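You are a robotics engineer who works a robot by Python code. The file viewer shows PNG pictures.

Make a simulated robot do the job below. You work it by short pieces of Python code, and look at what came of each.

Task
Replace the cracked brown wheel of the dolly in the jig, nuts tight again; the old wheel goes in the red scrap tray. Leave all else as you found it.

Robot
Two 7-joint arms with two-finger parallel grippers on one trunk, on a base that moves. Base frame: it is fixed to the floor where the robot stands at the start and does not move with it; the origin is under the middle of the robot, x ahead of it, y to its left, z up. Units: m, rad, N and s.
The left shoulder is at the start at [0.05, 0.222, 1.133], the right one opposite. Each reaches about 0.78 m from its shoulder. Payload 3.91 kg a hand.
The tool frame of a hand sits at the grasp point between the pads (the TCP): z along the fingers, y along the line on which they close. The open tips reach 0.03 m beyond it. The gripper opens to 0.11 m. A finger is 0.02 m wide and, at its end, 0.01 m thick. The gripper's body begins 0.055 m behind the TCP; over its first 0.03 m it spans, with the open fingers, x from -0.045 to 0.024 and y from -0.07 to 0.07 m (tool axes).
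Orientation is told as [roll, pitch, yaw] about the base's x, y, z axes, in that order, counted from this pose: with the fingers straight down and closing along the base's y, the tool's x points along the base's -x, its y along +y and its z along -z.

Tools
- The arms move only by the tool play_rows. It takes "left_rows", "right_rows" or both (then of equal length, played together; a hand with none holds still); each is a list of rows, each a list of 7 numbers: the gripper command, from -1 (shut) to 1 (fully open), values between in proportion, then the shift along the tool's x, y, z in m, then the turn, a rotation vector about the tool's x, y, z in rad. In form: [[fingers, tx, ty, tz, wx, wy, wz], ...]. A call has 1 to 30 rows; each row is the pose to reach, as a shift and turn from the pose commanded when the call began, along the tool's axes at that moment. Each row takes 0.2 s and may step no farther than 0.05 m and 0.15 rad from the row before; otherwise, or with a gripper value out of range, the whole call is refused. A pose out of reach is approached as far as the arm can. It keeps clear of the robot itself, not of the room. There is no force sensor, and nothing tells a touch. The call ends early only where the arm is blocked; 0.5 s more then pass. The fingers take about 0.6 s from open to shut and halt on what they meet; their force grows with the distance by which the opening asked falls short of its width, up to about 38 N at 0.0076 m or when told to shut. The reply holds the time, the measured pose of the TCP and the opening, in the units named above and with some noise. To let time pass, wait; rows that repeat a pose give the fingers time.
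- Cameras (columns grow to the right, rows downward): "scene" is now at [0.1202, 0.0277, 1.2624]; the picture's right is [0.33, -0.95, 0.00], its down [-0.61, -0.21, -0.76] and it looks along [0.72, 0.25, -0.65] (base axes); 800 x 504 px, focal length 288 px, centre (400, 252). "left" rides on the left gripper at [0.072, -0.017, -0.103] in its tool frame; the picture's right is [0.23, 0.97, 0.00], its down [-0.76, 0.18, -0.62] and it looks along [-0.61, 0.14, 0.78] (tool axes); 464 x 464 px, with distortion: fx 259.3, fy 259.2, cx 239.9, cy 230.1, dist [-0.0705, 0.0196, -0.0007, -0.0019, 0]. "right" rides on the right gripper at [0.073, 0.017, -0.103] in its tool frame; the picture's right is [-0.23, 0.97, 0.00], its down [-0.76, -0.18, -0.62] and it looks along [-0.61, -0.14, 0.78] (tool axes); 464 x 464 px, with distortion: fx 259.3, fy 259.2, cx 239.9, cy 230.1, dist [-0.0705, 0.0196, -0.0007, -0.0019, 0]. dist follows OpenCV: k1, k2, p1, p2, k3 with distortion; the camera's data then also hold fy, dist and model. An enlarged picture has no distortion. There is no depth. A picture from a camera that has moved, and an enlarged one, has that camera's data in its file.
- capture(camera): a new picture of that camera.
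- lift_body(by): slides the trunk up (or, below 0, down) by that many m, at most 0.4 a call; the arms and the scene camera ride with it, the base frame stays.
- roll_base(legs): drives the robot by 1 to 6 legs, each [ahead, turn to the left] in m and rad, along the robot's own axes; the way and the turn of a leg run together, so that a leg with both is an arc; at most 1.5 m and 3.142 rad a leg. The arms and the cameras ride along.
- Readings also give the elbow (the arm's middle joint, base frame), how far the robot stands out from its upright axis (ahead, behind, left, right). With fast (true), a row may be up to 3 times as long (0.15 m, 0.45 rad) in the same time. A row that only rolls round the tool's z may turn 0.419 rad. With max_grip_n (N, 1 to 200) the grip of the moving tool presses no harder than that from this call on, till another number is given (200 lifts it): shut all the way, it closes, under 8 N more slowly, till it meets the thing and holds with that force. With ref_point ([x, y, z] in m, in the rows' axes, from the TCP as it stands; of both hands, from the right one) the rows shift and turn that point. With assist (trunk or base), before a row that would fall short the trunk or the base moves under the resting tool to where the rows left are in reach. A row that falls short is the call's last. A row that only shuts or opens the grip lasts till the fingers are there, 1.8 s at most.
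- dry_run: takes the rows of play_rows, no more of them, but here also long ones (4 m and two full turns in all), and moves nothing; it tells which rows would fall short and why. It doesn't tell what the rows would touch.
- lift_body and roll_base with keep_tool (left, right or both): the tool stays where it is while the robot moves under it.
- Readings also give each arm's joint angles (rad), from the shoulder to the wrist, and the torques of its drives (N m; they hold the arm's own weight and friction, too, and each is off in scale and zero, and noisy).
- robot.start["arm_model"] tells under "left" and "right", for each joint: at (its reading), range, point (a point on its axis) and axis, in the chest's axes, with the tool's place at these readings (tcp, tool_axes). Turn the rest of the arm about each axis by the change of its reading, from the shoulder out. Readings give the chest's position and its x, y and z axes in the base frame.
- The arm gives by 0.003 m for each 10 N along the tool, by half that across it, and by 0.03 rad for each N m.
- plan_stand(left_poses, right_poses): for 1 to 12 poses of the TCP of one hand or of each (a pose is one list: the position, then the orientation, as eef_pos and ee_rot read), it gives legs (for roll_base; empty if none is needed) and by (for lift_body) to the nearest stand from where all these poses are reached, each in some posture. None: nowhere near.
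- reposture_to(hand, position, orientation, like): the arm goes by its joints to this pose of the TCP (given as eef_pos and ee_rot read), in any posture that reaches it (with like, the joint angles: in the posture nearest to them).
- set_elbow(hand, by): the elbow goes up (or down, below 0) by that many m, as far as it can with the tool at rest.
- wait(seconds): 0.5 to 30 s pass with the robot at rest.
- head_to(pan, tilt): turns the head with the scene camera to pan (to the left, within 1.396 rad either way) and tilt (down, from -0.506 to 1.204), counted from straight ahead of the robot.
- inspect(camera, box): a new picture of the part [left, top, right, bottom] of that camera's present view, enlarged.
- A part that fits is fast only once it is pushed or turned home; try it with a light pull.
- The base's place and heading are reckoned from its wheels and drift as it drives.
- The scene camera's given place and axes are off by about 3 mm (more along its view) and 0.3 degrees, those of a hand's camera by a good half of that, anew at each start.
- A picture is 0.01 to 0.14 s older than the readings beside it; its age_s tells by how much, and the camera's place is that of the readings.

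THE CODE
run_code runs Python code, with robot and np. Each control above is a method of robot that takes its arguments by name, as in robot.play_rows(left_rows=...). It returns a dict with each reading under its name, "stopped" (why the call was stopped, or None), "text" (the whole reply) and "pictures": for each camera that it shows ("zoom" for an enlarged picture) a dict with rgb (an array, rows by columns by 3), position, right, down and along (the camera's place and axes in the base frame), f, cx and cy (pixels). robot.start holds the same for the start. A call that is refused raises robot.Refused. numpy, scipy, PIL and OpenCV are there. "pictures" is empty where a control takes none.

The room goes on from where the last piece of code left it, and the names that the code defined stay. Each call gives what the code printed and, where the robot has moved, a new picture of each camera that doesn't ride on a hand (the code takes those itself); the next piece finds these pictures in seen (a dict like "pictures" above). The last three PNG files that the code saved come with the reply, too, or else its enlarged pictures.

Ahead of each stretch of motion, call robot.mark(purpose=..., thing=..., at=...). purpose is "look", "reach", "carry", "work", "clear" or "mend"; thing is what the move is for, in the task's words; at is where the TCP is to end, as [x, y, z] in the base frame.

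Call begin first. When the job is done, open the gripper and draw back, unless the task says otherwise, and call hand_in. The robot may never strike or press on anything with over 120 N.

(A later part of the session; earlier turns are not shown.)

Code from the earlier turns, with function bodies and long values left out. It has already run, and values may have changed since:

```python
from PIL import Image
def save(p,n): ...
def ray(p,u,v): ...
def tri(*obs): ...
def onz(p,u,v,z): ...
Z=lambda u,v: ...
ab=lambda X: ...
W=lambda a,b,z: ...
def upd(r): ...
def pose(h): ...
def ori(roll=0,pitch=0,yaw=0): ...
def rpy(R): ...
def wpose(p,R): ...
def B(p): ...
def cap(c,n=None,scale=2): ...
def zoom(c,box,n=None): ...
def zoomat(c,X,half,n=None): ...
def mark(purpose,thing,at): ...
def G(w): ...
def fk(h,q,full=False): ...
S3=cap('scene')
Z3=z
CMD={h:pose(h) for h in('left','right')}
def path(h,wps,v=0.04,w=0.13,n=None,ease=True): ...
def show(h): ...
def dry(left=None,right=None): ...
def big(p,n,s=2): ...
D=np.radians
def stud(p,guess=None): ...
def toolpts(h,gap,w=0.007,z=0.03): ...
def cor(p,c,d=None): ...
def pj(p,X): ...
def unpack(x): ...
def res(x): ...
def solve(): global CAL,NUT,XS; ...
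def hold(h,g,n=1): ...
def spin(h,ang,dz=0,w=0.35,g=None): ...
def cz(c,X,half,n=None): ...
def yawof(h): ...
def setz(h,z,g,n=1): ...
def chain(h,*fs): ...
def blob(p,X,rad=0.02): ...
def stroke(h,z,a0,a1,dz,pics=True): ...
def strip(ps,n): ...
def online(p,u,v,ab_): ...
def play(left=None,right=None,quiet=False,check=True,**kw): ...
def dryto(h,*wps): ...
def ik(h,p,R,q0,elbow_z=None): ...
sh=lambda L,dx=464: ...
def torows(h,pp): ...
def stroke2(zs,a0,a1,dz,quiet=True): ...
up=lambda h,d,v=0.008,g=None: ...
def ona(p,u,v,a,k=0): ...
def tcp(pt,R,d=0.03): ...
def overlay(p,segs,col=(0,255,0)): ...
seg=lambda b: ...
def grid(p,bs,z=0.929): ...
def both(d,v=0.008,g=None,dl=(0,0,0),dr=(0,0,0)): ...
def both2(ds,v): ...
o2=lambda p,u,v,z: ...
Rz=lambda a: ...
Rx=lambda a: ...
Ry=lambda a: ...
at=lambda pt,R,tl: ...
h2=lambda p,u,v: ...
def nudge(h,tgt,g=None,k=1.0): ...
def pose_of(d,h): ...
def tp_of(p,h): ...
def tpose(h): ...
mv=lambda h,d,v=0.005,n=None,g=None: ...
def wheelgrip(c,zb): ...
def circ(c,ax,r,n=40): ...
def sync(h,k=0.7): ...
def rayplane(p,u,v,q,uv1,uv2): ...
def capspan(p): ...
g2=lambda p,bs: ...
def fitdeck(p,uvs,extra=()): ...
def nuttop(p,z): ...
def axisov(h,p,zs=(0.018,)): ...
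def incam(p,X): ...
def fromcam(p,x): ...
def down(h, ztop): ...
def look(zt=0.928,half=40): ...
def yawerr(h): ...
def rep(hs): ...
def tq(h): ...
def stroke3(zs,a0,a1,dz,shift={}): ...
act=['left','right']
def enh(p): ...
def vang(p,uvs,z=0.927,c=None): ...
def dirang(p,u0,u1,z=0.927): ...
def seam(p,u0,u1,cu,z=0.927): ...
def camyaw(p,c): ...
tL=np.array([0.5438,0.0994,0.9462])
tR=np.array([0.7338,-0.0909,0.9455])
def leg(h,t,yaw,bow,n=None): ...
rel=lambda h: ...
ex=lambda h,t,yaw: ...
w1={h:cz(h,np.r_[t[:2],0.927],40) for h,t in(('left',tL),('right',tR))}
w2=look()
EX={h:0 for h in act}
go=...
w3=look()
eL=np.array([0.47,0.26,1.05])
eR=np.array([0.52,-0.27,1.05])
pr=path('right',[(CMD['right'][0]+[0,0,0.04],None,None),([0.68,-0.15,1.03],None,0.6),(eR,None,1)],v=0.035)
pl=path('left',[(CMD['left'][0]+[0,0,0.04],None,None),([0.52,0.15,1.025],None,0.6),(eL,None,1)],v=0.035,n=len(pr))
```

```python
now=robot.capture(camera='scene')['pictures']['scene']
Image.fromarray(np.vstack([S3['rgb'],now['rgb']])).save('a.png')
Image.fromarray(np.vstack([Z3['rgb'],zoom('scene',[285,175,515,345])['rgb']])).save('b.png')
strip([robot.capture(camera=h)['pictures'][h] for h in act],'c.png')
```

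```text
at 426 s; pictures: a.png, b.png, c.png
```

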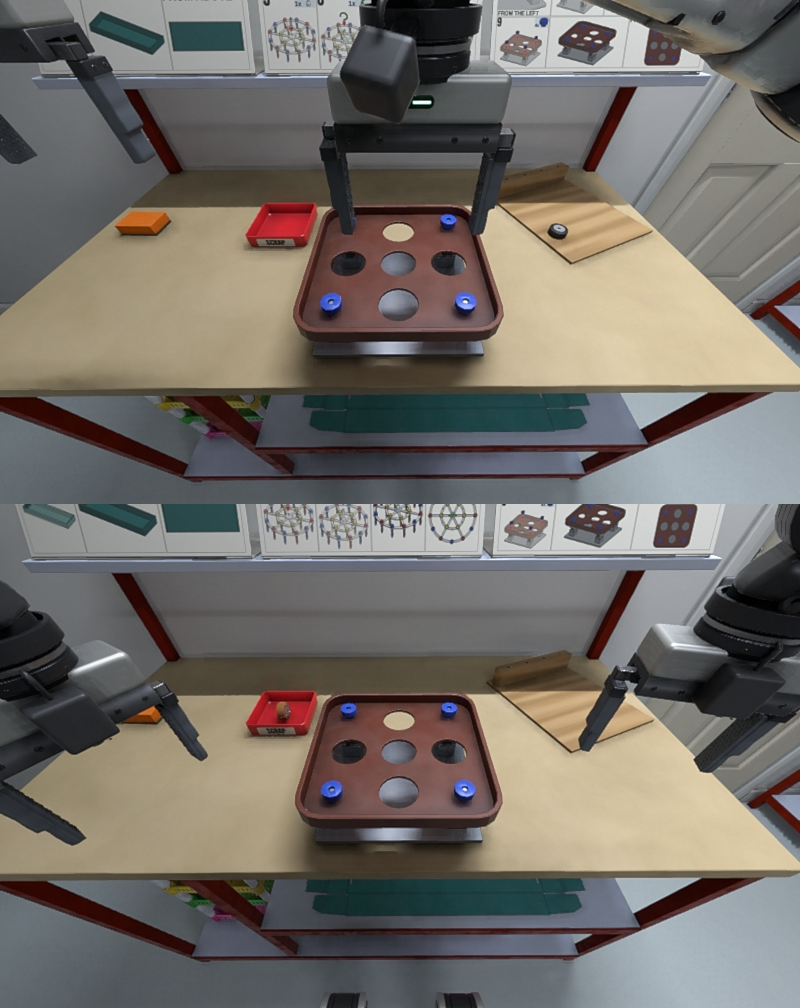

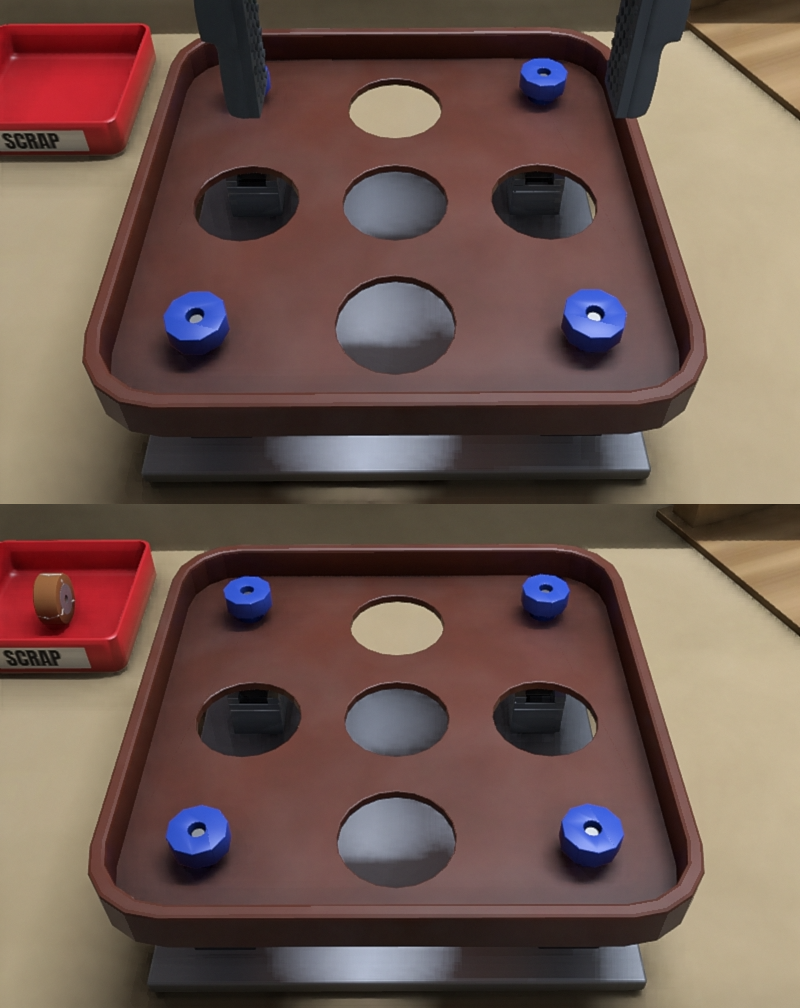

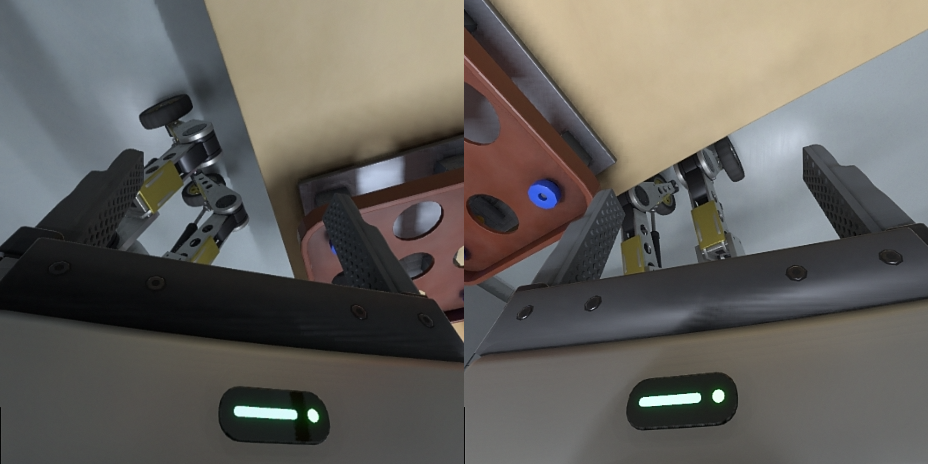

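Request:
hand_in()

```text
Handed in.
```

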